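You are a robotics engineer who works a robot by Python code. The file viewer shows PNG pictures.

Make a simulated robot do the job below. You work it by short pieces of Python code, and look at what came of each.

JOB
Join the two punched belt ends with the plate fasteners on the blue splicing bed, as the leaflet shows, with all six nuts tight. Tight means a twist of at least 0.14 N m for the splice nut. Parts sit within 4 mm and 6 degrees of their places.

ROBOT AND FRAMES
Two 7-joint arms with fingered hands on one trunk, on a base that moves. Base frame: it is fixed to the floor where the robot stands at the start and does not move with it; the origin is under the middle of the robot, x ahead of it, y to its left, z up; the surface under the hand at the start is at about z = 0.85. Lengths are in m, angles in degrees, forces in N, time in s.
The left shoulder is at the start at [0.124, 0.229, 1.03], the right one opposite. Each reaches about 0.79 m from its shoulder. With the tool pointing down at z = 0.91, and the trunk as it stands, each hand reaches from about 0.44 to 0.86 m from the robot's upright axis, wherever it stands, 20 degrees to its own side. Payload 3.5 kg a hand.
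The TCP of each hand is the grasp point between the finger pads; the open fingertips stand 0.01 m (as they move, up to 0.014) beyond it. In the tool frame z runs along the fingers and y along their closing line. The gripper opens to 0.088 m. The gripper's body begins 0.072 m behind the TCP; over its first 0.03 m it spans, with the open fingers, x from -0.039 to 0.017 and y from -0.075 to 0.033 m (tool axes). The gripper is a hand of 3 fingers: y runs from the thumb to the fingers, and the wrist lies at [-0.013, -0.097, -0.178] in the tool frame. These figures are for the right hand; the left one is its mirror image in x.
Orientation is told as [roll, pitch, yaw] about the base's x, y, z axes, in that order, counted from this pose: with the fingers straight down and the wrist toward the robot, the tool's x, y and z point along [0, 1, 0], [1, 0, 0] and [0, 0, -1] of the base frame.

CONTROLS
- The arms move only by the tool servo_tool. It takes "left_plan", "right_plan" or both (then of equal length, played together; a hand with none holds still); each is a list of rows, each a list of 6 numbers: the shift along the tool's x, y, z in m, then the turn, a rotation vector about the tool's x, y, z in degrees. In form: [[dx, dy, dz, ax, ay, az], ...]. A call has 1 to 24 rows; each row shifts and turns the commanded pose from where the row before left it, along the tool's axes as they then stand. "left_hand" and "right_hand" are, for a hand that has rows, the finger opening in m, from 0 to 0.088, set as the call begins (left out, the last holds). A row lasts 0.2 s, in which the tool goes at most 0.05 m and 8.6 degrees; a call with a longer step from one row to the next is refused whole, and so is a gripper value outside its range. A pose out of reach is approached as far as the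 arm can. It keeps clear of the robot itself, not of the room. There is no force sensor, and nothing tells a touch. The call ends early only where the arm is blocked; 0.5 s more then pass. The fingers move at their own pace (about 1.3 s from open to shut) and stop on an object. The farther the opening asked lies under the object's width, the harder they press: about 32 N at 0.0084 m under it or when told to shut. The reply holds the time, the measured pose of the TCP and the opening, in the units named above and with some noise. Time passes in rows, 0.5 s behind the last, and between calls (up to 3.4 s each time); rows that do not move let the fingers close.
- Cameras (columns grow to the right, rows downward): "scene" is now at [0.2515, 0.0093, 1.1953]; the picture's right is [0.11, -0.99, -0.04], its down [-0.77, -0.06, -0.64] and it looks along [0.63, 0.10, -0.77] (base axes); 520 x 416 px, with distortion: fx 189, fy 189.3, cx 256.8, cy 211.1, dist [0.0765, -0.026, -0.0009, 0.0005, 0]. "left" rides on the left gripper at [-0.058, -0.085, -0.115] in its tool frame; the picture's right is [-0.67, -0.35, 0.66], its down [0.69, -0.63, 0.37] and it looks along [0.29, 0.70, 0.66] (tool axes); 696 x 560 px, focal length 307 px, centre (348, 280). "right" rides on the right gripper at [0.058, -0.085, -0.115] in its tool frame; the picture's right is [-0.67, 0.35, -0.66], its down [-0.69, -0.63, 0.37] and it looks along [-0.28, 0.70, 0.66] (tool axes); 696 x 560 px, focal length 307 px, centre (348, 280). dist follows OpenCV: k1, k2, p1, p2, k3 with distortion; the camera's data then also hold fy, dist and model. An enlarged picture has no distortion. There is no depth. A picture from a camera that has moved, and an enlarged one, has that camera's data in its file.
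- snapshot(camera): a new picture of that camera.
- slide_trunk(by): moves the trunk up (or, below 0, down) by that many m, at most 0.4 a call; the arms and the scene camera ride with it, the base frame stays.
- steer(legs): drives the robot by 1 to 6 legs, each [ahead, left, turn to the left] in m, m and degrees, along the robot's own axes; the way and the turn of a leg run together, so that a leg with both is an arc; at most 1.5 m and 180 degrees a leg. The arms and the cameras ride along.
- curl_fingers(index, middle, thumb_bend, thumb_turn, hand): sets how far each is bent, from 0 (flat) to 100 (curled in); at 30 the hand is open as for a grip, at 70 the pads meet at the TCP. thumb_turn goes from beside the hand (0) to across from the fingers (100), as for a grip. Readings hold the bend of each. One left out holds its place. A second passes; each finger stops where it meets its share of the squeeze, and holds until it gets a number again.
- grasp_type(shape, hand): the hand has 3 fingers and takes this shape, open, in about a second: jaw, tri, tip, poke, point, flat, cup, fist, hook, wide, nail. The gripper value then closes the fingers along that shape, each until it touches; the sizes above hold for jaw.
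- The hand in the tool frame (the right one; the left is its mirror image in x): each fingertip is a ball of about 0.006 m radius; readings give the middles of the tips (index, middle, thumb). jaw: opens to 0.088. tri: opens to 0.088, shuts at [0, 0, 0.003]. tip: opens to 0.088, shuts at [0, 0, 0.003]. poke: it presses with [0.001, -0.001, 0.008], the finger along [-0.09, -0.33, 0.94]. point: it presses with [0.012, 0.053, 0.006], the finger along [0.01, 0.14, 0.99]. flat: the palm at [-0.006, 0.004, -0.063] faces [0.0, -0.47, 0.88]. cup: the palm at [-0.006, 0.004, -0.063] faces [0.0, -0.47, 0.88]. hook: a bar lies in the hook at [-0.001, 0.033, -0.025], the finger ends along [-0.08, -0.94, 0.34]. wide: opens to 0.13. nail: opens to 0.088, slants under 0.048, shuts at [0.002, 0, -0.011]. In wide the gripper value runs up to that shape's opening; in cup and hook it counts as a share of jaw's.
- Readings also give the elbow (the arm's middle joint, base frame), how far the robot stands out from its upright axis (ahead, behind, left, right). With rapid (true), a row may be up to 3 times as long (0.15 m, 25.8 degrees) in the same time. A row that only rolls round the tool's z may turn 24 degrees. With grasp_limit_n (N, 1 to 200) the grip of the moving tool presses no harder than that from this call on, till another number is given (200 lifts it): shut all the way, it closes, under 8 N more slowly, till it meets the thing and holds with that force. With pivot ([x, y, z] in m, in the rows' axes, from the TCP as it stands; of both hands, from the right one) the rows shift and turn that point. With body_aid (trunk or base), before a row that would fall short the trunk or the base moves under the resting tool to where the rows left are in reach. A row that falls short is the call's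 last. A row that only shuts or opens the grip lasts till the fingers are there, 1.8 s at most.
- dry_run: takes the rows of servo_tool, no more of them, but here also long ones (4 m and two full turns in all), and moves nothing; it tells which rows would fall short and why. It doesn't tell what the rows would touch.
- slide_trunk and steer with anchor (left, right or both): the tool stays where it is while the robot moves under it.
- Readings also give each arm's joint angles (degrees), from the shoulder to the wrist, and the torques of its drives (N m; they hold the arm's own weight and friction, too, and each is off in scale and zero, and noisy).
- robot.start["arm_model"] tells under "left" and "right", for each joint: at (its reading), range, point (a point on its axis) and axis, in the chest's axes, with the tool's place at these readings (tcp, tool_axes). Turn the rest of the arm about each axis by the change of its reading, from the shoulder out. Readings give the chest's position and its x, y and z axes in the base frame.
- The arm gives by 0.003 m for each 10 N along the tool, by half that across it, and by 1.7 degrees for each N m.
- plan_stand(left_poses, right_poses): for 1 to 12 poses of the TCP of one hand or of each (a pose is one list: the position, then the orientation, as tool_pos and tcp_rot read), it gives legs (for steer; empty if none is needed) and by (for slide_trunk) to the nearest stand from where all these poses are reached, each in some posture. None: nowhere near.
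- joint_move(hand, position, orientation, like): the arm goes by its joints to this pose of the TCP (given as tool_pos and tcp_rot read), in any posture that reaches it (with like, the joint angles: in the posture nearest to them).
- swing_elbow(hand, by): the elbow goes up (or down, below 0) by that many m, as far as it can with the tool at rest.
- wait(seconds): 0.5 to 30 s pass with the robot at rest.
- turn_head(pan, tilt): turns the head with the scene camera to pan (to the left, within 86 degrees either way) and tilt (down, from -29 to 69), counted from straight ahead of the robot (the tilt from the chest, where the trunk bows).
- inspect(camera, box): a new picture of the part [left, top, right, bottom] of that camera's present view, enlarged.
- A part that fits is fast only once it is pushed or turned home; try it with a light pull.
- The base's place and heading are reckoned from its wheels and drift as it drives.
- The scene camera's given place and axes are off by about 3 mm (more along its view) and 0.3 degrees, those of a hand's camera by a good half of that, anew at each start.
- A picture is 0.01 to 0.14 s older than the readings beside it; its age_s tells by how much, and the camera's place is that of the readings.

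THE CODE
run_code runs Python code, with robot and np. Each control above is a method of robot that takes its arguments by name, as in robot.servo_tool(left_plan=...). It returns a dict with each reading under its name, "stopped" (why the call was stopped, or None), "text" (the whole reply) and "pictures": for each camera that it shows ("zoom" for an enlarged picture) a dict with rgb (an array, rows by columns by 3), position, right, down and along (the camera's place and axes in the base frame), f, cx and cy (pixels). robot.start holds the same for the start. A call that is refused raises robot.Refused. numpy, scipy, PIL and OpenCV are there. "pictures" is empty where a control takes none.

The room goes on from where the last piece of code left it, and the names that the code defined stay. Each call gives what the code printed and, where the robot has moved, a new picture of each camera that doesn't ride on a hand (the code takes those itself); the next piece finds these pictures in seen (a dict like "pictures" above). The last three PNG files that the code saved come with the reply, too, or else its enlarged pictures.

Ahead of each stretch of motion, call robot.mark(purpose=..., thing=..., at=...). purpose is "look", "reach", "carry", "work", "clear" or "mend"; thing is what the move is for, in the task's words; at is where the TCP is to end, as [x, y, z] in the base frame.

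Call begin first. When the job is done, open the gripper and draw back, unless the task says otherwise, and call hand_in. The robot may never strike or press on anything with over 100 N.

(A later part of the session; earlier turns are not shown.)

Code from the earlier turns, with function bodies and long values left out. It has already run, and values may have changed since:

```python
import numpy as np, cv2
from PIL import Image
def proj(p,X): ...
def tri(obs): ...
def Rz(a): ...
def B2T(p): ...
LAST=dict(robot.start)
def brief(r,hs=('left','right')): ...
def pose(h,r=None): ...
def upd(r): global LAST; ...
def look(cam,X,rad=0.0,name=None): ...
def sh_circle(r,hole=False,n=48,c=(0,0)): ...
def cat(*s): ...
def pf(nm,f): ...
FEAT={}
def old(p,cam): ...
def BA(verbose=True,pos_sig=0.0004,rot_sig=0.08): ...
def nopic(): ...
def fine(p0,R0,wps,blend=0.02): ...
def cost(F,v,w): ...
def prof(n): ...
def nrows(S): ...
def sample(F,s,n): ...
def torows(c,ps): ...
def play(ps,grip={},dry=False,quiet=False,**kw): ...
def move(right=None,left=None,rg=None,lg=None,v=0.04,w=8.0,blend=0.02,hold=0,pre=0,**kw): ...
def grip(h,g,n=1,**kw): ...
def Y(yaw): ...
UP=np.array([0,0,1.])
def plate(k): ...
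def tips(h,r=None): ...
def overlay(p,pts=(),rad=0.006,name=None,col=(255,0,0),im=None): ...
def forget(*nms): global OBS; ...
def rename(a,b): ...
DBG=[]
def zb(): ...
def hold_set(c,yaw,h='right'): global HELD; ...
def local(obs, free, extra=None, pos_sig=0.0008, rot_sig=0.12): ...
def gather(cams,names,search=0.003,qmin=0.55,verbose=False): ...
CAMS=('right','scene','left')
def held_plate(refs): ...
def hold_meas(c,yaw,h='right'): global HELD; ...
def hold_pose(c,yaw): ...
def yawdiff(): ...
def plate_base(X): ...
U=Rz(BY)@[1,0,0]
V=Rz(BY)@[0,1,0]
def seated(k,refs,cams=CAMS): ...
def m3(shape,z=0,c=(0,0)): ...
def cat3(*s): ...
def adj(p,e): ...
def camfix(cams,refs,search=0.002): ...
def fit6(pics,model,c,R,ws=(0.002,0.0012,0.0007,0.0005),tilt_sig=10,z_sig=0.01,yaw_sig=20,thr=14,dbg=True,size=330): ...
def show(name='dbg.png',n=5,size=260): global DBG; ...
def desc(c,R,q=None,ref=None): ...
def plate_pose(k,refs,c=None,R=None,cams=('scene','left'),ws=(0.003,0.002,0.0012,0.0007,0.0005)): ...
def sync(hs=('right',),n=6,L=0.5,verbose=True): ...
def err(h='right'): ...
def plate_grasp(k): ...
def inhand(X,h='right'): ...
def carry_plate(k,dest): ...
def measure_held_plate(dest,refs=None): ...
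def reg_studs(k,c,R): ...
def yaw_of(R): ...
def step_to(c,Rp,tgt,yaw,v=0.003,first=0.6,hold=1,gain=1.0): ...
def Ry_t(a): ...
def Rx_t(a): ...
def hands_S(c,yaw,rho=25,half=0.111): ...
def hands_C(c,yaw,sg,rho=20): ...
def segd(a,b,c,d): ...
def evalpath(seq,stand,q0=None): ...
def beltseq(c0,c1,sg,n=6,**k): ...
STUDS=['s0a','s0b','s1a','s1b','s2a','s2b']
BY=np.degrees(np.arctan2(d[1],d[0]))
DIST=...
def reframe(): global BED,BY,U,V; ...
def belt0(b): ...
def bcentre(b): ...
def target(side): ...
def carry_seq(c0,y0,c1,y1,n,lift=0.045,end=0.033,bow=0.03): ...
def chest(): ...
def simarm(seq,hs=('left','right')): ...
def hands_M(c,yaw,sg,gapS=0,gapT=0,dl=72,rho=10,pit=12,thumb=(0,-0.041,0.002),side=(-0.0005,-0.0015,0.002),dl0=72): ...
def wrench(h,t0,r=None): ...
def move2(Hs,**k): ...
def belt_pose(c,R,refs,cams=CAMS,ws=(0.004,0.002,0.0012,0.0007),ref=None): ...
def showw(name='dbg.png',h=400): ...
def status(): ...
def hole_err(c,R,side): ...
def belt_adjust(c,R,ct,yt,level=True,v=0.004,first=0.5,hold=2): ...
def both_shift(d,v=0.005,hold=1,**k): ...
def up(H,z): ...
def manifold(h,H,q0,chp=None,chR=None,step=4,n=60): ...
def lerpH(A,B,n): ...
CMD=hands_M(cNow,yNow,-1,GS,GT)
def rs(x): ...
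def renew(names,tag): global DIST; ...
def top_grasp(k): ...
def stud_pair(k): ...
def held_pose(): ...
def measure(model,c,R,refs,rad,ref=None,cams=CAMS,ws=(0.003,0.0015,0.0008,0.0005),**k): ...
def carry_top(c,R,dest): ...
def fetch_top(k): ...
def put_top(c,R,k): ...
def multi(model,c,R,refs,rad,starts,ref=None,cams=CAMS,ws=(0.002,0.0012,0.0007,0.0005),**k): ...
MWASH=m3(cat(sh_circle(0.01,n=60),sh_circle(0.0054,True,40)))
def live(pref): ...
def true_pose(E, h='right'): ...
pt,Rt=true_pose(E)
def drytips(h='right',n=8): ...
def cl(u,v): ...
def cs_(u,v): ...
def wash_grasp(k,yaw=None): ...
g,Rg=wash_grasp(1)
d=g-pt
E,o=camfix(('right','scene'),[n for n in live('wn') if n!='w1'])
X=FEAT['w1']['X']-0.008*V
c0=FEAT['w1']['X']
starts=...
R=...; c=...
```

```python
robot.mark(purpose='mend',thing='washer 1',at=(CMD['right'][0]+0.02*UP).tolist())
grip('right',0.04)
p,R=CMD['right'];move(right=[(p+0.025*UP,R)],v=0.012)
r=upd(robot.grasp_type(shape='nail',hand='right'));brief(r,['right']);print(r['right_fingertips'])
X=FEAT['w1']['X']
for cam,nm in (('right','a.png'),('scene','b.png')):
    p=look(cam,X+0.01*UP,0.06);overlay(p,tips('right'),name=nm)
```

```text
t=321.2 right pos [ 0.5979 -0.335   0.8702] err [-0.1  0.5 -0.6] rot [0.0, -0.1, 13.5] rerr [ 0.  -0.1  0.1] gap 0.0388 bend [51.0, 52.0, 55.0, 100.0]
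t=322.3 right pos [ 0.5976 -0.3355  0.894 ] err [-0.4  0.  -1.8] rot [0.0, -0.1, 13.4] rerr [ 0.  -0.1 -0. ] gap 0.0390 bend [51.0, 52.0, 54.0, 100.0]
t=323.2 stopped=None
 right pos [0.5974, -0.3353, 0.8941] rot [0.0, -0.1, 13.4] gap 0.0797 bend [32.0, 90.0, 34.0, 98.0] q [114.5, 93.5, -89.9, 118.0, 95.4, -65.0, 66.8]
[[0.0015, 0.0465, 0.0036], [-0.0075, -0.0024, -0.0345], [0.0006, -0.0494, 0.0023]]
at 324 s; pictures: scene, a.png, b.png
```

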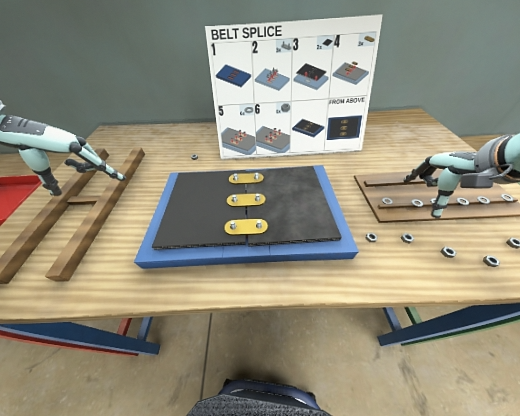

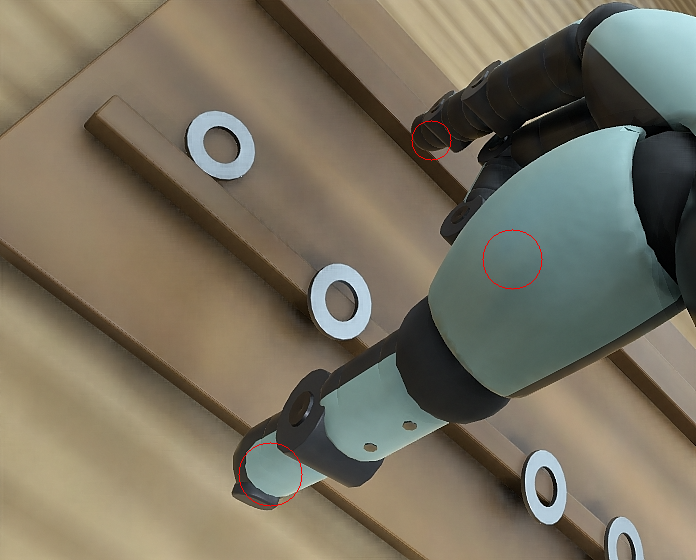

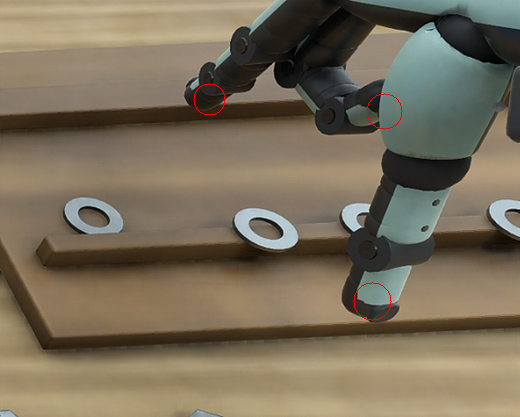

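```python
rename('w1','o_w1');DIST.append(('o_w1','w2',0,1e-4))
REFW=lambda k:[n for n in live('wn') if n!='w%d'%k]
c,R,q=multi(MWASH,c0-0.006*V,np.eye(3),REFW(1),0.03,[(du*U,np.zeros(3)) for du in (-0.002,0,0.002)],ref=c0,yaw_sig=0.01,tilt_sig=0.3,dbg=False) if False else measure(MWASH,c0-0.006*V,np.eye(3),REFW(1),0.03,ref=c0,yaw_sig=0.01,tilt_sig=0.5,ws=(0.004,0.002,0.0012,0.0007),dbg=False)
FEAT['w1']['X']=np.r_[c[:2],c0[2]]
g=FEAT['w1']['X']-Rg@[0.002,0,0]+0.012*UP
robot.mark(purpose='reach',thing='washer 1',at=(g-0.02*UP).tolist())
move(right=[(g,Rg)],rg=0.030,v=0.004,hold=4);print(LAST['right_fingertips'],drytips().round(1))
E,o=camfix(CAMS,REFW(1)+STUDS[:2]);pt,Rt=true_pose(E);T=pt+np.array(LAST['right_fingertips'])@Rt.T
def crops(X,T,E,w=(250,110,150),size=520,names=('a.png','b.png','c.png'),cams=CAMS):
    global CR
    CR={}
    for cam,nm,ww in zip(cams,names,w):
        p=adj(look(cam,X,0.03),E[cam]);im=overlay(p,T);m=proj(p,X).astype(int)
        for t in T: cv2.line(im,tuple(proj(p,t).astype(int).tolist()),tuple(proj(p,t-0.005*UP).astype(int).tolist()),(0,255,0),1)
        s=size/(2*ww);M=np.array([[s,0,-s*(m[0]-ww)],[0,s,-s*(m[1]-ww)]]);Image.fromarray(cv2.warpAffine(im,M,(size,size),flags=cv2.INTER_CUBIC)).save(nm)
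        q=dict(p);q['f']=p['f']*s;q['cx']=s*(p['cx']-m[0]+ww);q['cy']=s*(p['cy']-m[1]+ww);CR[cam]=q
crops(T[[0,2]].mean(0)-0.005*UP,T,E)
```

```text
refs [('w0', 'r'), ('w3', 'r'), ('w4', 'r'), ('w5', 'r'), ('w0', 's'), ('w3', 's'), ('w4', 's'), ('w5', 's'), ('n0', 's'), ('n1', 's'), ('n2', 's'), ('n3', 's'), ('w0', 'l'), ('w2', 'l'), ('w3', 'l'), ('w4', 'l'), ('n1', 'l')] [] {'l': [-0.2, 0.2, -0.4], 'r': [0.5, -0.0, -0.2], 's': [0.0, 0.0, -0.1]}
c [ 0.6009 -0.3422  0.8687] uvz mm [ 0.76 -5.77  0.05] roll/pitch/yaw [  0.31   0.42 -13.42] {'r0': 1.0, 's1': 0.98, 'l2': 0.93}
t=330.8 right pos [ 0.6003 -0.3425  0.8794] err [-1.1  1.6 -1.3] rot [0.0, -0.1, 13.4] rerr [ 0.  -0.1 -0. ] gap 0.0302 bend [67.0, 93.0, 46.0, 100.0]
[[0.0007, 0.0206, -0.0108], [-0.0078, -0.0034, -0.0397], [0.0014, -0.0221, -0.0113]] [[  1.5  21.  -10. ]
 [ -7.3  -2.8 -39. ]
 [  1.4 -21.7 -10. ]]
refs [('w0', 'r'), ('w3', 'r'), ('w4', 'r'), ('w5', 'r'), ('w0', 's'), ('w3', 's'), ('w4', 's'), ('w5', 's'), ('n0', 's'), ('n1', 's'), ('n2', 's'), ('n3', 's'), ('s0a', 's'), ('s0b', 's'), ('w0', 'l'), ('w2', 'l'), ('w4', 'l'), ('n1', 'l'), ('s0a', 'l'), ('s0b', 'l')] [] {'l': [0.2, 0.8, -0.7], 'r': [0.1, 0.5, 0.5], 's': [-0.0, 0.0, 0.1]}
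at 335 s; pictures: scene, a.png, b.png, c.png
```

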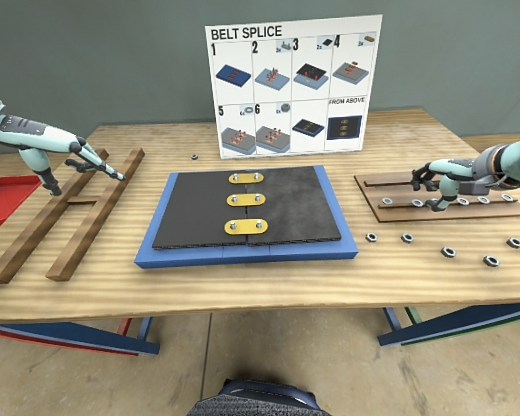

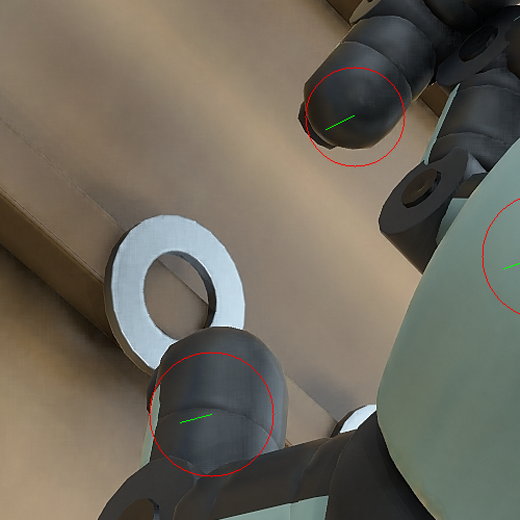

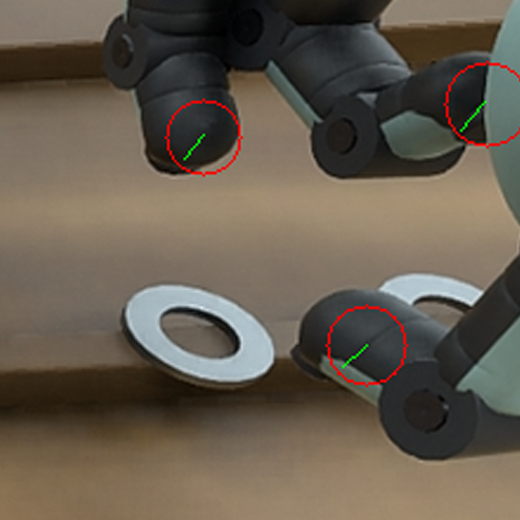

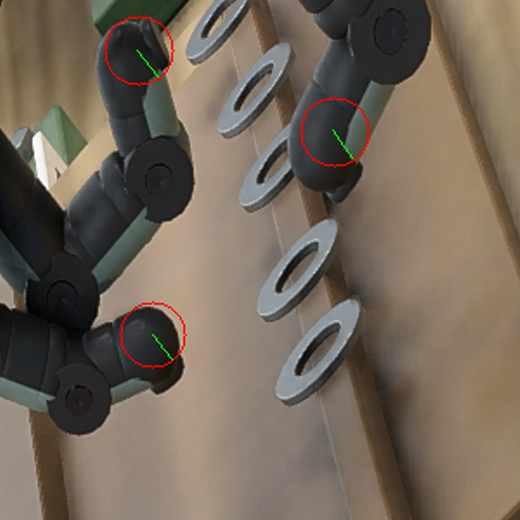

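```python
cR_,cS_,cL_=CR['right'],CR['scene'],CR['left']
for nm,ob in (('thumb cap',[(cL_,321,158),(cS_,337,325),(cR_,218,385)]),('index cap',[(cL_,150,335),(cS_,194,125),(cR_,347,105)]),('thumb nail',[(cL_,338,199),(cS_,300,352)]),('index nail',[(cL_,182,366),(cS_,168,170),(cR_,320,143)]),('mid knuckle side',[(cL_,160,180),(cS_,341,139),(cR_,424,186)])):
    X,e=tri(ob);print(nm,(Rt.T@(X-pt)*1e3).round(1),e)
print(Rt.T@(FEAT['w1']['X']-pt)*1e3)
```

```text
thumb cap [  1.8 -17.9 -10.1] [0.19, 0.81, 0.64]
index cap [  2.6  20.9 -11.9] [0.24, 0.91, 0.68]
thumb nail [  3.4 -16.9  -4.2] [0.05, 0.05]
index nail [ 0.4 20.5 -3.5] [0.52, 1.3, 0.93]
mid knuckle side [ -1.6   5.  -25.8] [0.06, 0.39, 0.44]
[-0.3192  0.4162 11.2097]
at 335 s; pictures: none, as the robot has not moved
```

```python
WOFF=np.array([0.002,0.0012,-0.0087])
def wash_grasp(k,yaw=None):
    R=Y(BY if yaw is None else yaw);return FEAT['w%d'%k]['X']-R@WOFF,R
g,Rg=wash_grasp(1);d=g-pt;print(d)
move(right=[(CMD['right'][0]+d*[0.8,0.8,0.7],Rg),(CMD['right'][0]+d*[0.8,0.8,1],Rg)],v=0.008,hold=2)
E,o=camfix(('right','scene'),REFW(1));pt,Rt=true_pose(E);print('washer in hand',Rt.T@(FEAT['w1']['X']-pt)*1e3)
E,o=camfix(CAMS,REFW(1));T=pt+np.array(LAST['right_fingertips'])@Rt.T;crops(FEAT['w1']['X'],T,E,size=420)
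```

```text
[-0.0002 -0.0024 -0.0199]
t=338.1 right pos [ 0.6008 -0.3457  0.8592] err [-0.4  0.4 -1.5] rot [0.0, -0.1, 13.5] rerr [ 0.  -0.1  0.1] gap 0.0301 bend [67.0, 93.0, 47.0, 100.0]
refs [('w0', 'r'), ('w3', 'r'), ('w4', 'r'), ('w5', 'r'), ('w0', 's'), ('w4', 's'), ('n0', 's'), ('n1', 's'), ('n2', 's'), ('n3', 's')] [] {'r': [0.4, 0.3, -0.2], 's': [-0.1, -0.2, -0.1]}
washer in hand [ 3.168   0.4525 -9.6934]
refs [('w0', 'r'), ('w3', 'r'), ('w4', 'r'), ('w5', 'r'), ('w0', 's'), ('w4', 's'), ('n0', 's'), ('n1', 's'), ('n2', 's'), ('n3', 's'), ('w0', 'l'), ('w2', 'l'), ('w3', 'l'), ('w4', 'l'), ('n1', 'l')] [] {'l': [-0.3, 0.2, -0.2], 'r': [0.4, 0.2, -0.2], 's': [-0.1, -0.3, -0.1]}
at 343 s; pictures: scene, a.png, b.png, c.png
```

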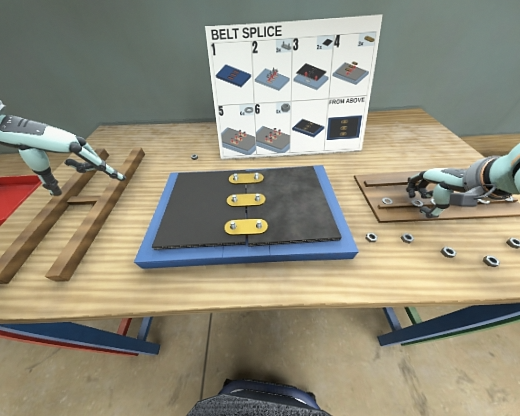

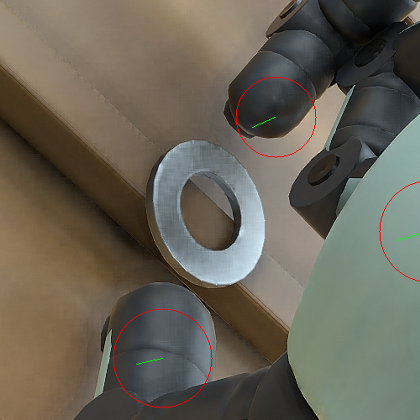

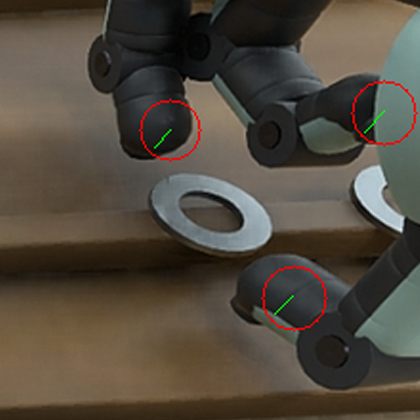

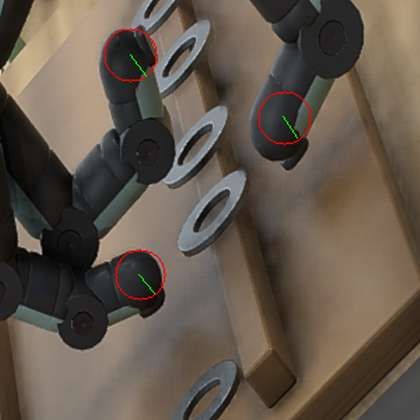

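```python
grip('right',0.0,grasp_limit_n=5);print(LAST['right_fingertips'])
c,R,q=measure(MWASH,FEAT['w1']['X'],np.eye(3),REFW(1),0.02,ref=FEAT['w1']['X'],yaw_sig=0.01);print(inhand(c));show(size=400)
```

```text
t=346.6 right pos [ 0.6018 -0.3451  0.86  ] err [ 0.6  1.  -0.7] rot [0.0, -0.1, 13.5] rerr [ 0.  -0.1  0.1] gap 0.0090 bend [75.0, 97.0, 50.0, 100.0]
[[0.0031, 0.007, -0.0106], [-0.0078, -0.0022, -0.0438], [0.0019, -0.0139, -0.012]]
refs [('w0', 'r'), ('w3', 'r'), ('w4', 'r'), ('w5', 'r'), ('w0', 's'), ('w4', 's'), ('n0', 's'), ('n1', 's'), ('n2', 's'), ('n3', 's'), ('w0', 'l'), ('w2', 'l'), ('w4', 'l'), ('n1', 'l')] [] {'l': [-0.3, 0.0, -0.5], 'r': [0.0, 1.1, 0.7], 's': [0.0, -0.2, -0.1]}
c [ 0.6022 -0.3444  0.8673] uvz mm [ 0.79 -2.41 -1.34] roll/pitch/yaw [  0.24  11.09 -13.4 ] {'r0': 0.33, 's1': 0.38, 'l2': 0.52}
[ 0.6  0.6 -7.3]
at 350 s; pictures: scene, dbg.png
```

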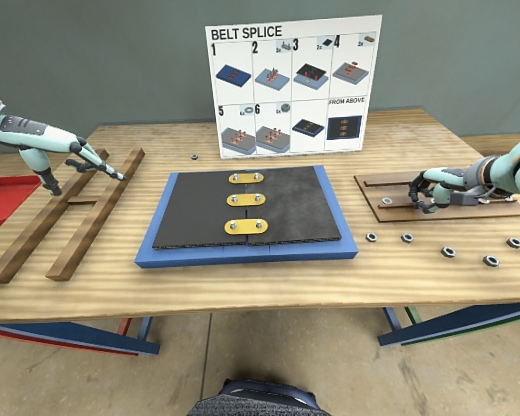

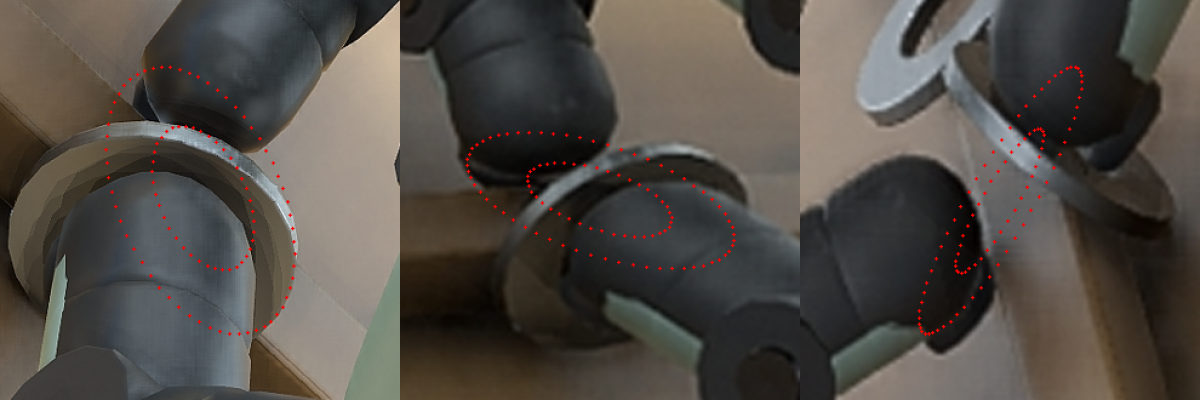

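```python
robot.mark(purpose='mend',thing='washer 1',at=CMD['right'][0].tolist())
grip('right',0.04,n=2)
E,o=camfix(CAMS,REFW(1));pt,Rt=true_pose(E);T=pt+np.array(LAST['right_fingertips'])@Rt.T;print(LAST['right_fingertips']);crops(FEAT['w1']['X']-0.008*U-0.004*UP,T,E,size=420,w=(280,120,150))
```

```text
t=351.1 right pos [ 0.6017 -0.3452  0.8601] err [ 0.5  0.9 -0.6] rot [0.0, -0.1, 13.5] rerr [ 0.  -0.1  0.1] gap 0.0399 bend [60.0, 93.0, 39.0, 100.0]
refs [('w0', 'r'), ('w3', 'r'), ('w4', 'r'), ('w5', 'r'), ('w0', 's'), ('w4', 's'), ('n0', 's'), ('n1', 's'), ('n2', 's'), ('n3', 's'), ('w0', 'l'), ('w2', 'l'), ('w4', 'l'), ('n1', 'l')] [] {'l': [-0.0, -0.0, -0.4], 'r': [0.6, 0.6, 0.3], 's': [-0.0, -0.1, -0.1]}
[[0.0009, 0.026, -0.0098], [-0.0068, -0.0028, -0.0399], [0.0015, -0.0273, -0.0108]]
at 354 s; pictures: scene, a.png, b.png, c.png
```

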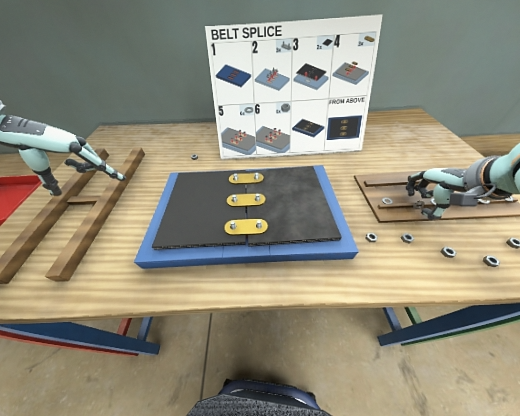

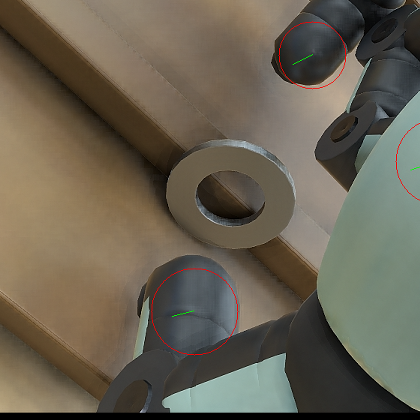

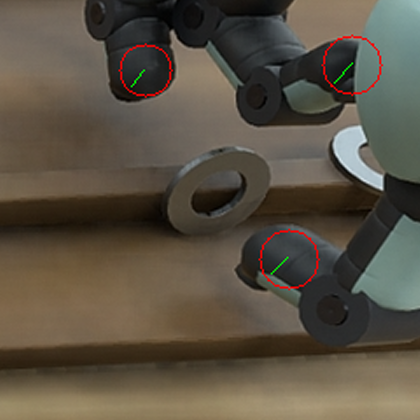

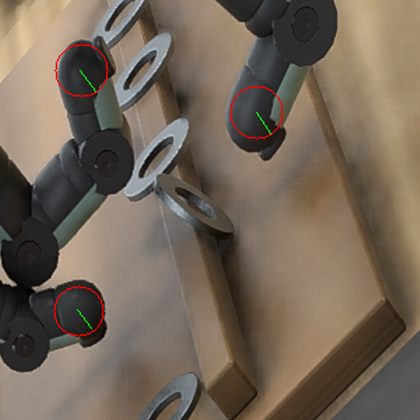

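```python
p,R=CMD['right'];q1=p+0.004*UP-0.001*V
robot.mark(purpose='mend',thing='washer 1',at=(q1-0.034*U).tolist())
move(right=[(q1-0.004*U,R),(q1-0.034*U,R)],v=0.005,blend=0.002,hold=1)
E,o=camfix(CAMS,REFW(1));pt,Rt=true_pose(E);T=pt+np.array(LAST['right_fingertips'])@Rt.T;crops(FEAT['w1']['X']-0.02*U-0.008*UP,T,E,size=420,w=(280,120,150))
```

```text
t=356.4 right pos [ 0.5688 -0.3536  0.8643] err [ 0.4  1.3 -0.4] rot [0.0, -0.1, 13.5] rerr [ 0.  -0.1  0.1] gap 0.0399 bend [60.0, 93.0, 39.0, 100.0]
refs [('w0', 'r'), ('w4', 'r'), ('w5', 'r'), ('n2', 'r'), ('w0', 's'), ('n0', 's'), ('n1', 's'), ('n2', 's'), ('n3', 's'), ('w0', 'l'), ('n1', 'l')] [] {'l': [0.1, -0.1, -0.3], 'r': [0.3, -0.7, -0.0], 's': [-0.0, -0.1, -0.0]}
at 360 s; pictures: scene, a.png, b.png, c.png
```

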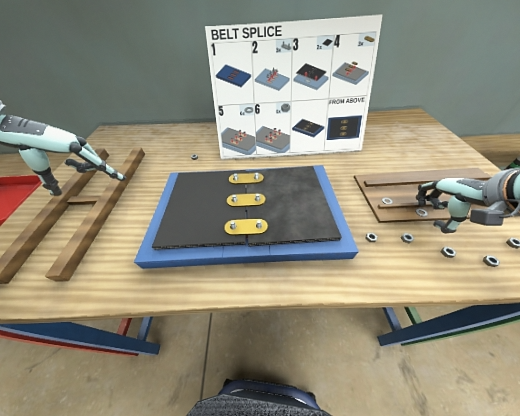

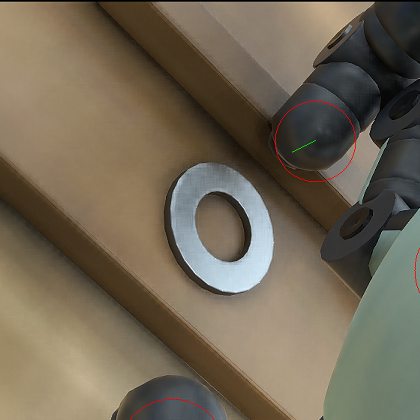

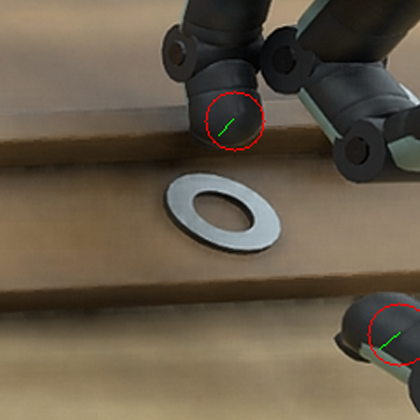

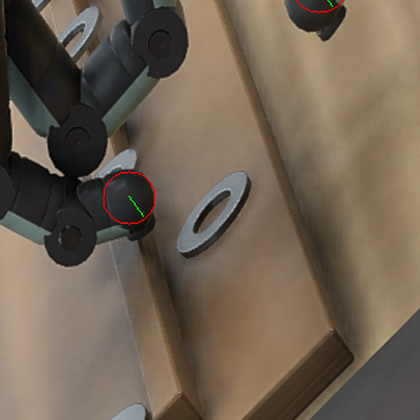

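```python
X0=np.r_[(FEAT['w1']['X']-0.022*U)[:2],FEAT['w0']['X'][2]];FEAT['w1']['X']=X0
o,fs=gather(('right','scene'),['w1'],0.008,0.5,True);DBG.clear();X0=o[0][2]
c,R,q=measure(MWASH,X0,np.eye(3),REFW(1),0.03,ref=X0,yaw_sig=0.01,tilt_sig=0.5,dbg=False);FEAT['w1']['X']=c
for n in live('w'):print(n,(B2T(FEAT[n]['X'])*1e3).round(1),FEAT[n]['X'][2].round(4))
WOFF=np.array([0.002,0.0012,-0.0057])
g,Rg=wash_grasp(1,BY+80);p,R=CMD['right']
robot.mark(purpose='reach',thing='washer 1',at=g.tolist())
move(right=[(p+0.02*UP,R),(g+0.03*UP,Rg),(g+0.016*UP,Rg)],v=0.02,blend=0.008,hold=2,rg=0.030)
E,o=camfix(CAMS,live('wn'));pt,Rt=true_pose(E);print('washer in hand',Rt.T@(FEAT['w1']['X']-pt)*1e3,LAST['right_fingertips'])
T=pt+np.array(LAST['right_fingertips'])@Rt.T;crops(FEAT['w1']['X']+0.008*UP,T,E,size=420,w=(280,140,150))
```

```text
('right', 'w1') [ 0.5827 -0.3495  0.8596] yaw 12.80 g 0.00 q 0.96 rms 0.08
('scene', 'w1') [ 0.5828 -0.3503  0.8596] yaw 12.80 g 0.00 q 0.97 rms 0.10
refs [('w0', 'r'), ('w4', 'r'), ('w5', 'r'), ('n2', 'r'), ('w0', 's'), ('n0', 's'), ('n1', 's'), ('n2', 's'), ('n3', 's'), ('w0', 'l'), ('n1', 'l')] [] {'l': [0.2, -0.2, -0.3], 'r': [0.3, -0.6, -0.0], 's': [0.0, -0.1, -0.2]}
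c [ 0.583  -0.3502  0.8594] uvz mm [ 0.11 -0.73 -0.24] roll/pitch/yaw [  0.31   0.26 -13.43] {'r0': 0.99, 's1': 0.95, 'l2': 0.87}
w0 [   7.6 -317.3] 0.8596
w1 [ -28.9 -370. ] 0.8594
w2 [  -9.7 -404.7] 0.8686
w3 [ -11.4 -456.1] 0.8687
w4 [ -10.2 -498.5] 0.8687
w5 [  -7.1 -549.8] 0.8687
t=369.1 right pos [ 0.5847 -0.3502  0.8692] err [-0.3  1.1 -0.5] rot [0.2, -0.1, 93.4] rerr [ 0.1  0.2 -0. ] gap 0.0302 bend [66.0, 93.0, 48.0, 100.0]
refs [('w1', 'r'), ('n0', 'r'), ('w0', 's'), ('w1', 's'), ('w2', 's'), ('w3', 's'), ('w4', 's'), ('w5', 's'), ('n0', 's'), ('n1', 's'), ('n2', 's'), ('n3', 's'), ('w0', 'l'), ('w1', 'l'), ('n1', 'l')] [] {'l': [-0.4, 0.2, 0.2], 'r': [1.1, 0.6, 0.1], 's': [0.2, 0.1, -0.1]}
washer in hand [ 2.997  -0.433  10.0359] [[0.0007, 0.0202, -0.0109], [-0.0065, -0.0037, -0.0384], [0.0008, -0.0229, -0.0107]]
at 373 s; pictures: scene, a.png, b.png, c.png
```

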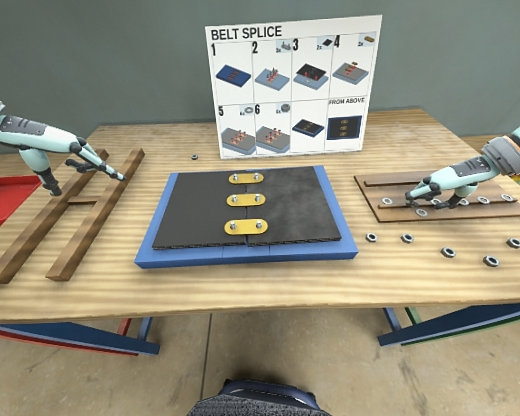

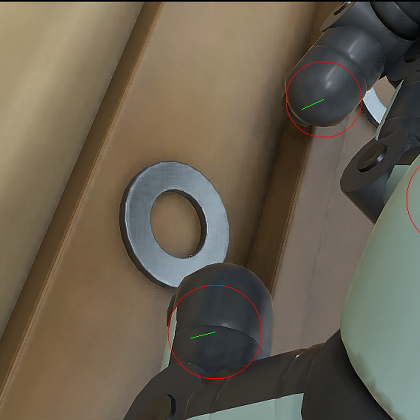

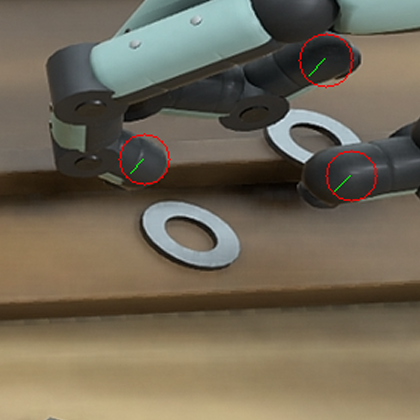

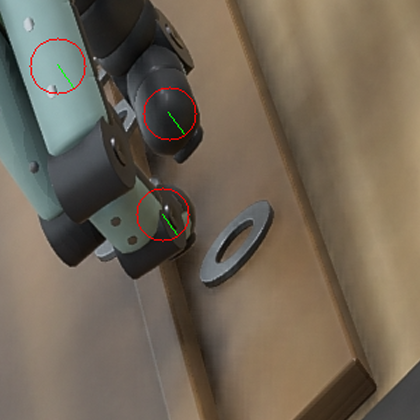

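```python
WOFF=np.array([0.0017,0.0007,-0.0063])
def down_to(X,off,pt,Rt,gain=0.8,v=0.007,hold=2):
    d=(X-Rt@off)-pt;p,R=CMD['right'];move(right=[(p+d*[gain,gain,0.6],R),(p+d*[gain,gain,1],R)],v=v,blend=0.002,hold=hold)
down_to(FEAT['w1']['X'],WOFF,pt,Rt)
E,o=camfix(CAMS,live('wn'));pt,Rt=true_pose(E);print('washer in hand',Rt.T@(FEAT['w1']['X']-pt)*1e3,LAST['right_fingertips'])
T=pt+np.array(LAST['right_fingertips'])@Rt.T;crops(FEAT['w1']['X']+0.003*UP,T,E,size=420,w=(280,120,120))
```

```text
t=376.1 right pos [ 0.5839 -0.3515  0.853 ] err [-0.1  0.7 -0.4] rot [0.2, -0.3, 93.3] rerr [ 0.3  0.2 -0.1] gap 0.0302 bend [67.0, 93.0, 48.0, 100.0]
refs [('w1', 'r'), ('n0', 'r'), ('w0', 's'), ('w1', 's'), ('w2', 's'), ('w4', 's'), ('w5', 's'), ('n0', 's'), ('n1', 's'), ('n2', 's'), ('n3', 's'), ('w0', 'l'), ('n1', 'l')] [] {'l': [-0.1, 0.5, 0.0], 'r': [0.9, -0.1, -0.1], 's': [0.2, 0.1, -0.1]}
washer in hand [ 1.9538  1.6148 -6.4158] [[0.0007, 0.0202, -0.0109], [-0.0065, -0.0037, -0.0384], [0.0008, -0.0229, -0.0107]]
at 380 s; pictures: scene, a.png, b.png, c.png
```

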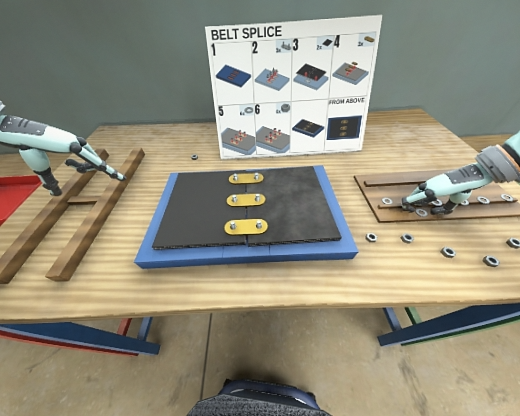

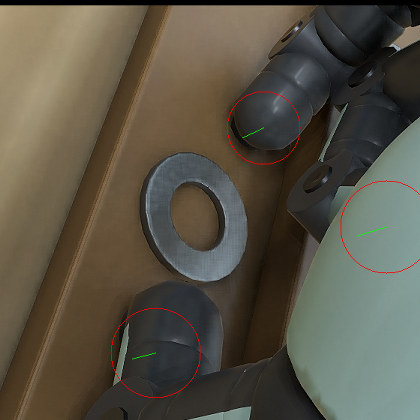

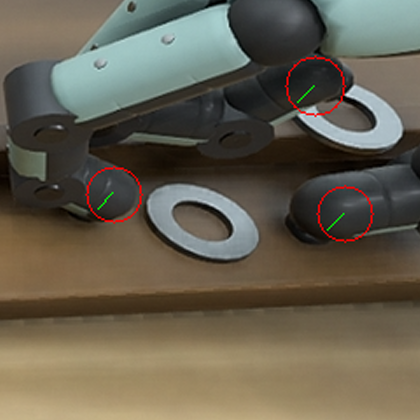

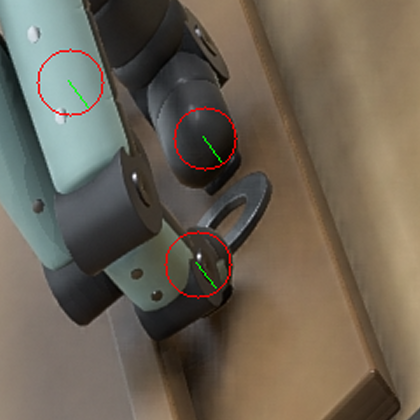

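```python
tq=np.array(LAST['right_joint torques']);p,R=CMD['right']
move(right=[(p-0.0008*UP,R)],hold=1);print(wrench('right',tq),LAST['right_fingertips'])
grip('right',0.0,grasp_limit_n=5);print(wrench('right',tq),LAST['right_fingertips'])
c,R,q=measure(MWASH,FEAT['w1']['X'],np.eye(3),REFW(1),0.02,ref=FEAT['w1']['X'],yaw_sig=0.01);print(inhand(c));show(size=400)
```

```text
t=382.4 right pos [ 0.5838 -0.3515  0.8529] err [-0.2  0.7  0.3] rot [0.1, -0.3, 93.3] rerr [ 0.3  0.1 -0.1] gap 0.0304 bend [66.0, 93.0, 48.0, 100.0]
[ 0.0771  0.7695 -2.802 ] [[0.0007, 0.0202, -0.0109], [-0.0065, -0.0037, -0.0384], [0.0008, -0.0229, -0.0107]]
t=383.1 right pos [ 0.5839 -0.3511  0.8527] err [-0.1  1.1  0.1] rot [0.2, -0.3, 93.3] rerr [ 0.3  0.2 -0.1] gap 0.0212 bend [72.0, 93.0, 50.0, 100.0]
[ 0.4166 -0.5384 -2.4094] [[0.0013, 0.0141, -0.0107], [-0.0065, -0.0037, -0.0384], [0.0024, -0.0171, -0.011]]
refs [('n0', 'r'), ('n1', 'r'), ('w0', 's'), ('w2', 's'), ('w4', 's'), ('w5', 's'), ('n0', 's'), ('n1', 's'), ('n2', 's'), ('n3', 's'), ('w0', 'l')] [] {'l': [0.1, 0.1, -0.1], 'r': [0.7, -0.2, -0.0], 's': [-0.0, -0.1, -0.1]}
c [ 0.5814 -0.3519  0.8594] uvz mm [-1.9  -1.23  0.04] roll/pitch/yaw [  0.42   0.44 -13.42] {'r0': 0.47, 's1': 0.7, 'l2': 0.74}
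[ 2.6 -0.6 -6.7]
at 386 s; pictures: scene, dbg.png
```

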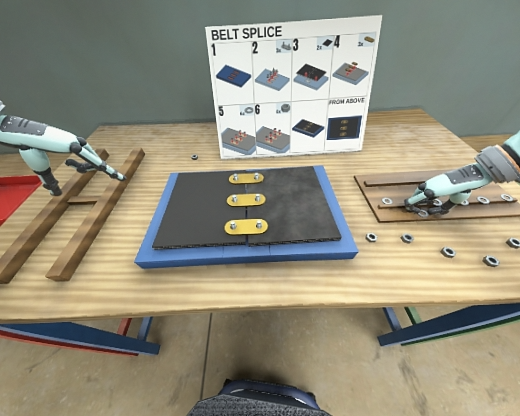

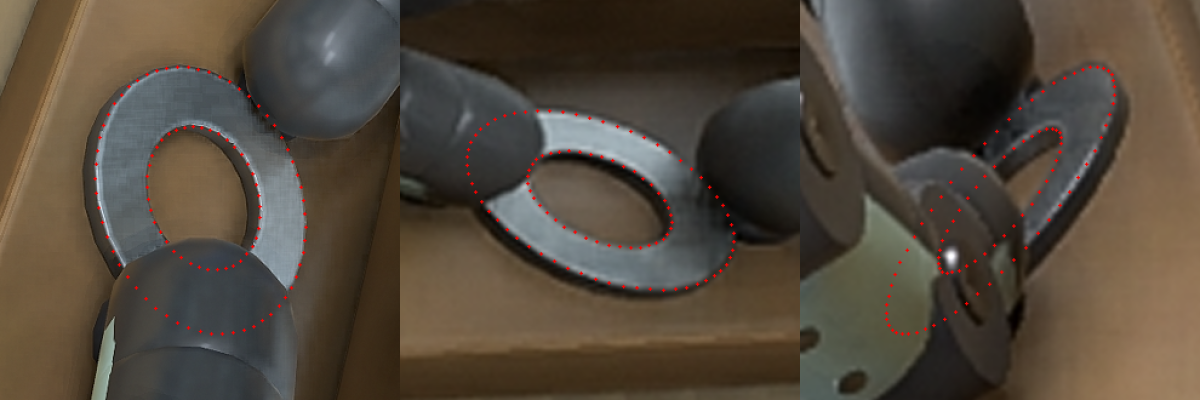

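```python
hold_meas(c,0);sc=FEAT['s2a']['X']
robot.mark(purpose='carry',thing='washer 1',at=(sc-0.012*UP).tolist())
p,R=CMD['right'];move(right=[(p+0.024*UP,R)],v=0.008,hold=1);print(LAST['right_fingertips'])
c,R,q=measure(MWASH,held_pose()[0],np.eye(3),REFW(1),0.02,ref=FEAT['w1']['X'],yaw_sig=0.01);print(inhand(c));show(size=400)
```

```text
t=387.5 right pos [ 0.5847 -0.3518  0.8761] err [ 0.7  0.4 -0.5] rot [0.1, -0.3, 93.3] rerr [ 0.3  0.1 -0.1] gap 0.0130 bend [73.0, 98.0, 50.0, 100.0]
[[0.0032, 0.011, -0.0095], [-0.0072, -0.0025, -0.0453], [0.0013, -0.0154, -0.0107]]
refs [('w2', 'r'), ('w0', 's'), ('w3', 's'), ('w4', 's'), ('w5', 's'), ('n0', 's'), ('n1', 's'), ('n2', 's'), ('n3', 's'), ('w0', 'l'), ('n1', 'l')] [] {'l': [-0.1, 0.5, 0.0], 'r': [0.9, -0.3, 0.4], 's': [0.1, 0.1, -0.2]}
c [ 0.5808 -0.352   0.8826] uvz mm [-2.52 -1.23 23.17] roll/pitch/yaw [  2.83   6.51 -13.27] {'r0': 0.43, 's1': 0.4, 'l2': 0.61}
[ 3.9  0.1 -6.5]
at 390 s; pictures: scene, dbg.png
```

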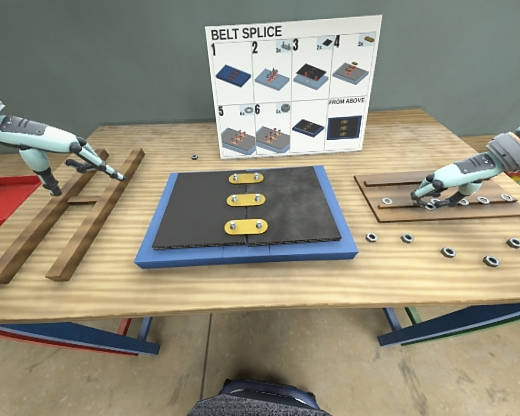

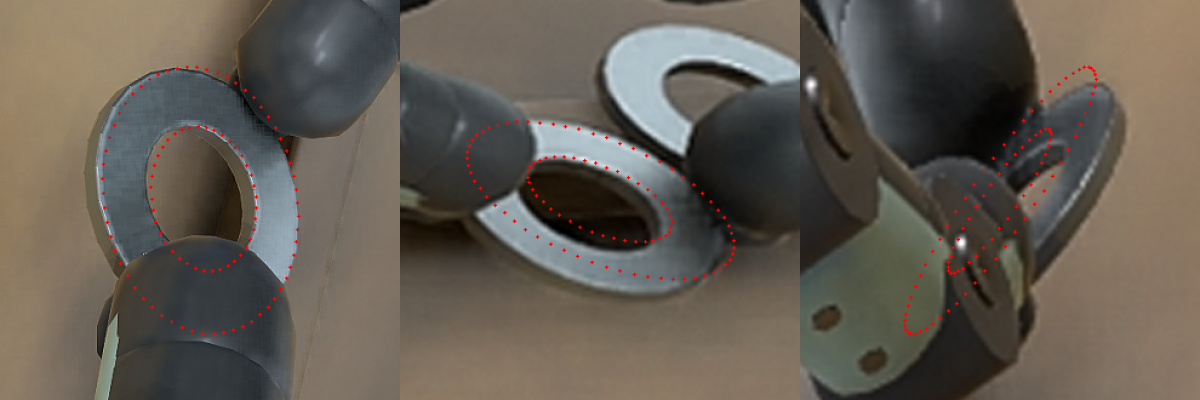

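```python
FULL={}
def wash_pose(c,refs,ref=None,cams=CAMS,spread=0.001,R0=np.eye(3),tilt=4):
    st=[(np.zeros(3),np.zeros(3))]+[(np.array(d)*spread,np.zeros(3)) for d in ((0,0,-1),(0,0,1),(1,0,-.5),(-1,0,-.5),(0,1,-.5),(0,-1,-.5),(0,0,-2))]
    c,R,q=multi(MWASH,c,R0,refs,0.02,st,ref=ref,cams=cams,yaw_sig=0.01,tilt_sig=tilt,ws=(0.0015,0.001,0.0006,0.0004));print('normal uv deg',np.degrees((Rz(-BY)@R[:,2])[:2]).round(1),'in hand',inhand(c));return c,R,q
c,R,q=wash_pose(held_pose()[0],REFW(1),ref=FEAT['w1']['X']);show('a.png',size=300)
FEAT['w1']['gone']=True
```

```text
refs [('w2', 'r'), ('n0', 'r'), ('n1', 'r'), ('w0', 's'), ('w2', 's'), ('w3', 's'), ('w4', 's'), ('w5', 's'), ('n0', 's'), ('n1', 's'), ('n2', 's'), ('n3', 's'), ('w0', 'l'), ('n1', 'l')] [('n1', 'right', 0.34)] {'l': [-0.1, 0.3, -0.0], 'r': [0.3, -0.2, 1.3], 's': [0.2, 0.1, -0.1]}
c [ 0.5806 -0.3514  0.8819] uvz mm [-2.55 -0.57 22.52] roll/pitch/yaw [  0.16   0.17 -13.43] {'r0': 0.47, 's1': 0.73, 'l2': 0.71}
normal uv deg [ 0.1 -0.2] in hand [ 4.1  0.7 -5.8]
at 395 s; pictures: a.png
```

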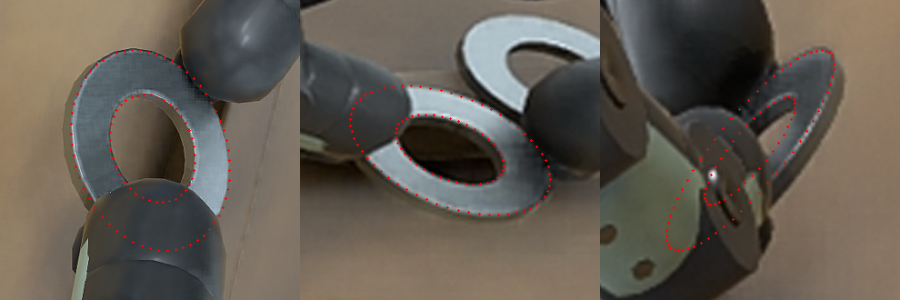

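```python
def carry_small(c,sc,yaw,h=0.006,top=0.925,v=0.035):
    p,R=pose('right');off=R.T@(c-p);R2=Y(BY+yaw);g2=sc+h*UP-R2@off;p0,R0=CMD['right']
    z=top-(c[2]-p[2]);move(right=[(np.r_[p0[:2],z],R0),(np.r_[g2[:2],z],R2),(g2,R2)],v=v,w=7,blend=0.02,hold=2)
    p,R=pose('right');return p+R@off
REFS=lambda s:[n for n in STUDS if n!=s and not FEAT[n].get('gone')]+['n0']
ce=carry_small(c,sc,65,top=0.935)
c,R,q=wash_pose(ce,REFS('s2a'),ref=sc);show(size=400)
```

```text
t=401.9 right pos [0.5926 0.0558 0.9068] err [ 0.3  0.9 -0.9] rot [-0.1, 0.0, 78.6] rerr [-0.  -0.1  0.2] gap 0.0112 bend [73.0, 98.0, 50.0, 100.0]
refs [('s1a', 'r'), ('s1b', 'r'), ('s2b', 'r'), ('s0a', 's'), ('s0b', 's'), ('s1a', 's'), ('s1b', 's'), ('s2b', 's'), ('n0', 's'), ('s0a', 'l'), ('s0b', 'l'), ('s1a', 'l'), ('s1b', 'l')] [] {'l': [0.3, 0.1, -0.4], 'r': [1.1, 0.4, -0.9], 's': [-0.1, -0.1, 0.0]}
c [0.5885 0.0552 0.9119] uvz mm [-0.27 -1.17  4.43] roll/pitch/yaw [  1.22  -1.8  -13.45] {'r0': 0.54, 's1': 0.81, 'l2': 0.81}
normal uv deg [-2.  -0.8] in hand [ 3.9 -1.4 -5.1]
at 404 s; pictures: scene, dbg.png
```

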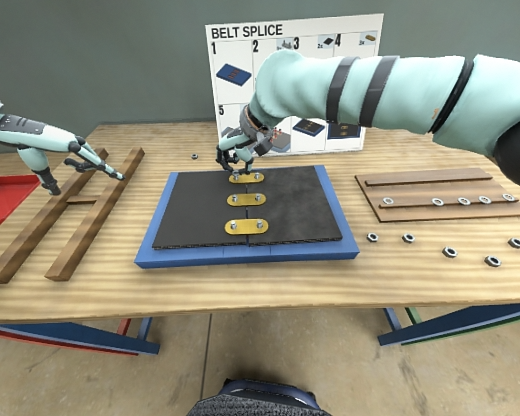

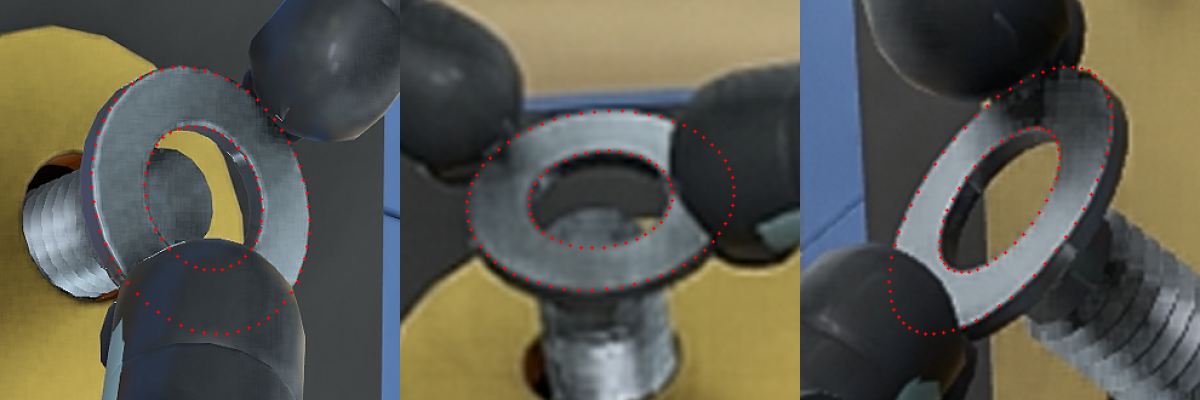

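```python
def nudge(c,tgt,first=0.7,v=0.003,hold=2,gain=1.0):
    p,R=CMD['right'];d=(tgt-c)*[gain,gain,1];move(right=[(p+d*[1,1,1-first],R),(p+d,R)],v=v,blend=0.0007,hold=hold)
nudge(c,sc+0.0012*UP)
c,R,q=wash_pose(sc+0.0012*UP,REFS('s2a'),ref=sc);show(size=330)
```

```text
t=406.8 right pos [0.5919 0.0551 0.9035] err [-0.4 -1.  -1. ] rot [-0.1, 0.0, 78.6] rerr [-0.  -0.1  0.2] gap 0.0112 bend [73.0, 98.0, 50.0, 100.0]
refs [('s1a', 'r'), ('s1b', 'r'), ('s2b', 'r'), ('s0a', 's'), ('s0b', 's'), ('s1a', 's'), ('s1b', 's'), ('s2b', 's'), ('n0', 's'), ('s0a', 'l'), ('s0b', 'l'), ('s1a', 'l'), ('s1b', 'l')] [] {'l': [0.3, 0.2, -0.4], 'r': [0.7, 0.6, -0.4], 's': [-0.1, -0.2, 0.0]}
c [0.5883 0.0558 0.9088] uvz mm [-0.32 -0.59  1.37] roll/pitch/yaw [  1.11  -1.76 -13.44] {'r0': 0.56, 's1': 0.78, 'l2': 0.8}
normal uv deg [-2.  -0.7] in hand [ 3.7 -0.  -5.4]
at 409 s; pictures: scene, dbg.png
```

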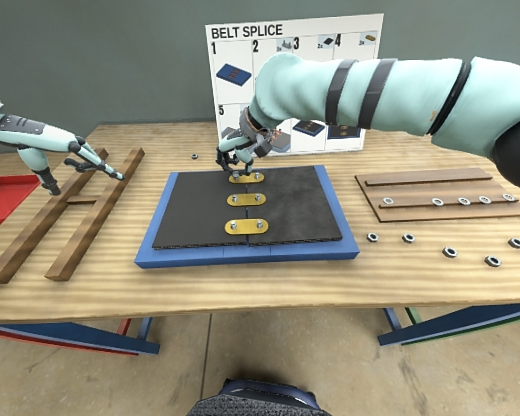

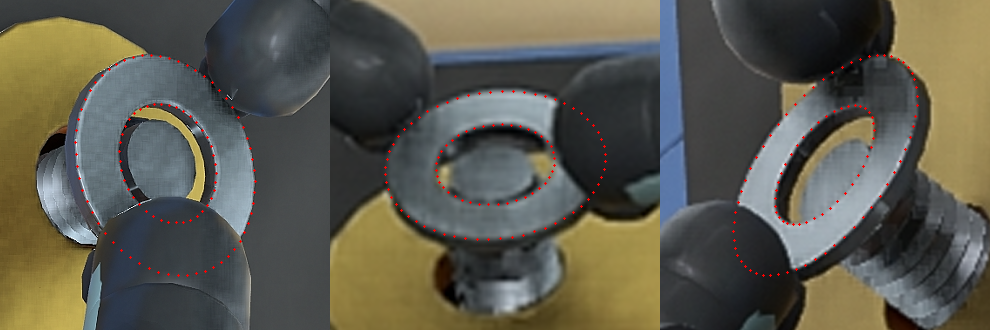

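```python
MTIP=m3(sh_circle(0.004,n=48))
def tip_pose(s,refs,cams=CAMS):
    X=FEAT[s]['X'];E,_=camfix(cams,refs);pics=[adj(p,E[p['cam']]) for p in (look(cam,X,0.02) for cam in cams) if p is not None]
    c,R,q=fit6(pics,MTIP,X,np.eye(3),ws=(0.0008,0.0005,0.0004),tilt_sig=0.01,yaw_sig=0.01,z_sig=0.0001);desc(c,R,q,X);return c,q
ct,q=tip_pose('s2a',REFS('s2a'));show('a.png',size=250);print('washer-tip',Rz(-BY)@(c-ct)*1e3)
nudge(c,np.r_[ct[:2],sc[2]-0.003],first=0.85,v=0.0015)
c,R,q=wash_pose(sc-0.003*UP,REFS('s2a'),ref=sc,tilt=10);show(size=330)
```

```text
refs [('s1a', 'r'), ('s1b', 'r'), ('s2b', 'r'), ('s0a', 's'), ('s0b', 's'), ('s1a', 's'), ('s1b', 's'), ('s2b', 's'), ('n0', 's'), ('s0a', 'l'), ('s0b', 'l'), ('s1a', 'l'), ('s1b', 'l')] [] {'l': [0.2, 0.2, -0.3], 'r': [0.7, 0.6, -0.3], 's': [-0.1, -0.2, 0.0]}
c [0.5886 0.0565 0.9074] uvz mm [ 0.11 -0.01 -0.09] roll/pitch/yaw [ -0.     0.   -13.43] {'r0': 0.83, 's1': 0.83, 'l2': 0.77}
washer-tip [-0.4341 -0.5842  1.4528]
t=414.5 right pos [0.5934 0.0568 0.8993] err [ 0.8 -0.  -0.8] rot [-0.1, 0.0, 78.6] rerr [-0.  -0.1  0.2] gap 0.0120 bend [73.0, 97.0, 50.0, 100.0]
refs [('s1a', 'r'), ('s1b', 'r'), ('s2b', 'r'), ('s0a', 's'), ('s0b', 's'), ('s1a', 's'), ('s1b', 's'), ('s2b', 's'), ('n0', 's'), ('s0a', 'l'), ('s0b', 'l'), ('s1a', 'l'), ('s1b', 'l')] [] {'l': [0.4, 0.1, -0.4], 'r': [1.9, 0.8, -1.0], 's': [-0.1, 0.1, -0.0]}
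c [0.5889 0.0572 0.9046] uvz mm [ 0.68  0.66 -2.89] roll/pitch/yaw [ -1.14  -1.71 -13.41] {'r0': 0.56, 's1': 0.75, 'l2': 0.74}
normal uv deg [-1.4  1.5] in hand [ 4.4 -0.4 -5.3]
at 416 s; pictures: scene, a.png, dbg.png
```

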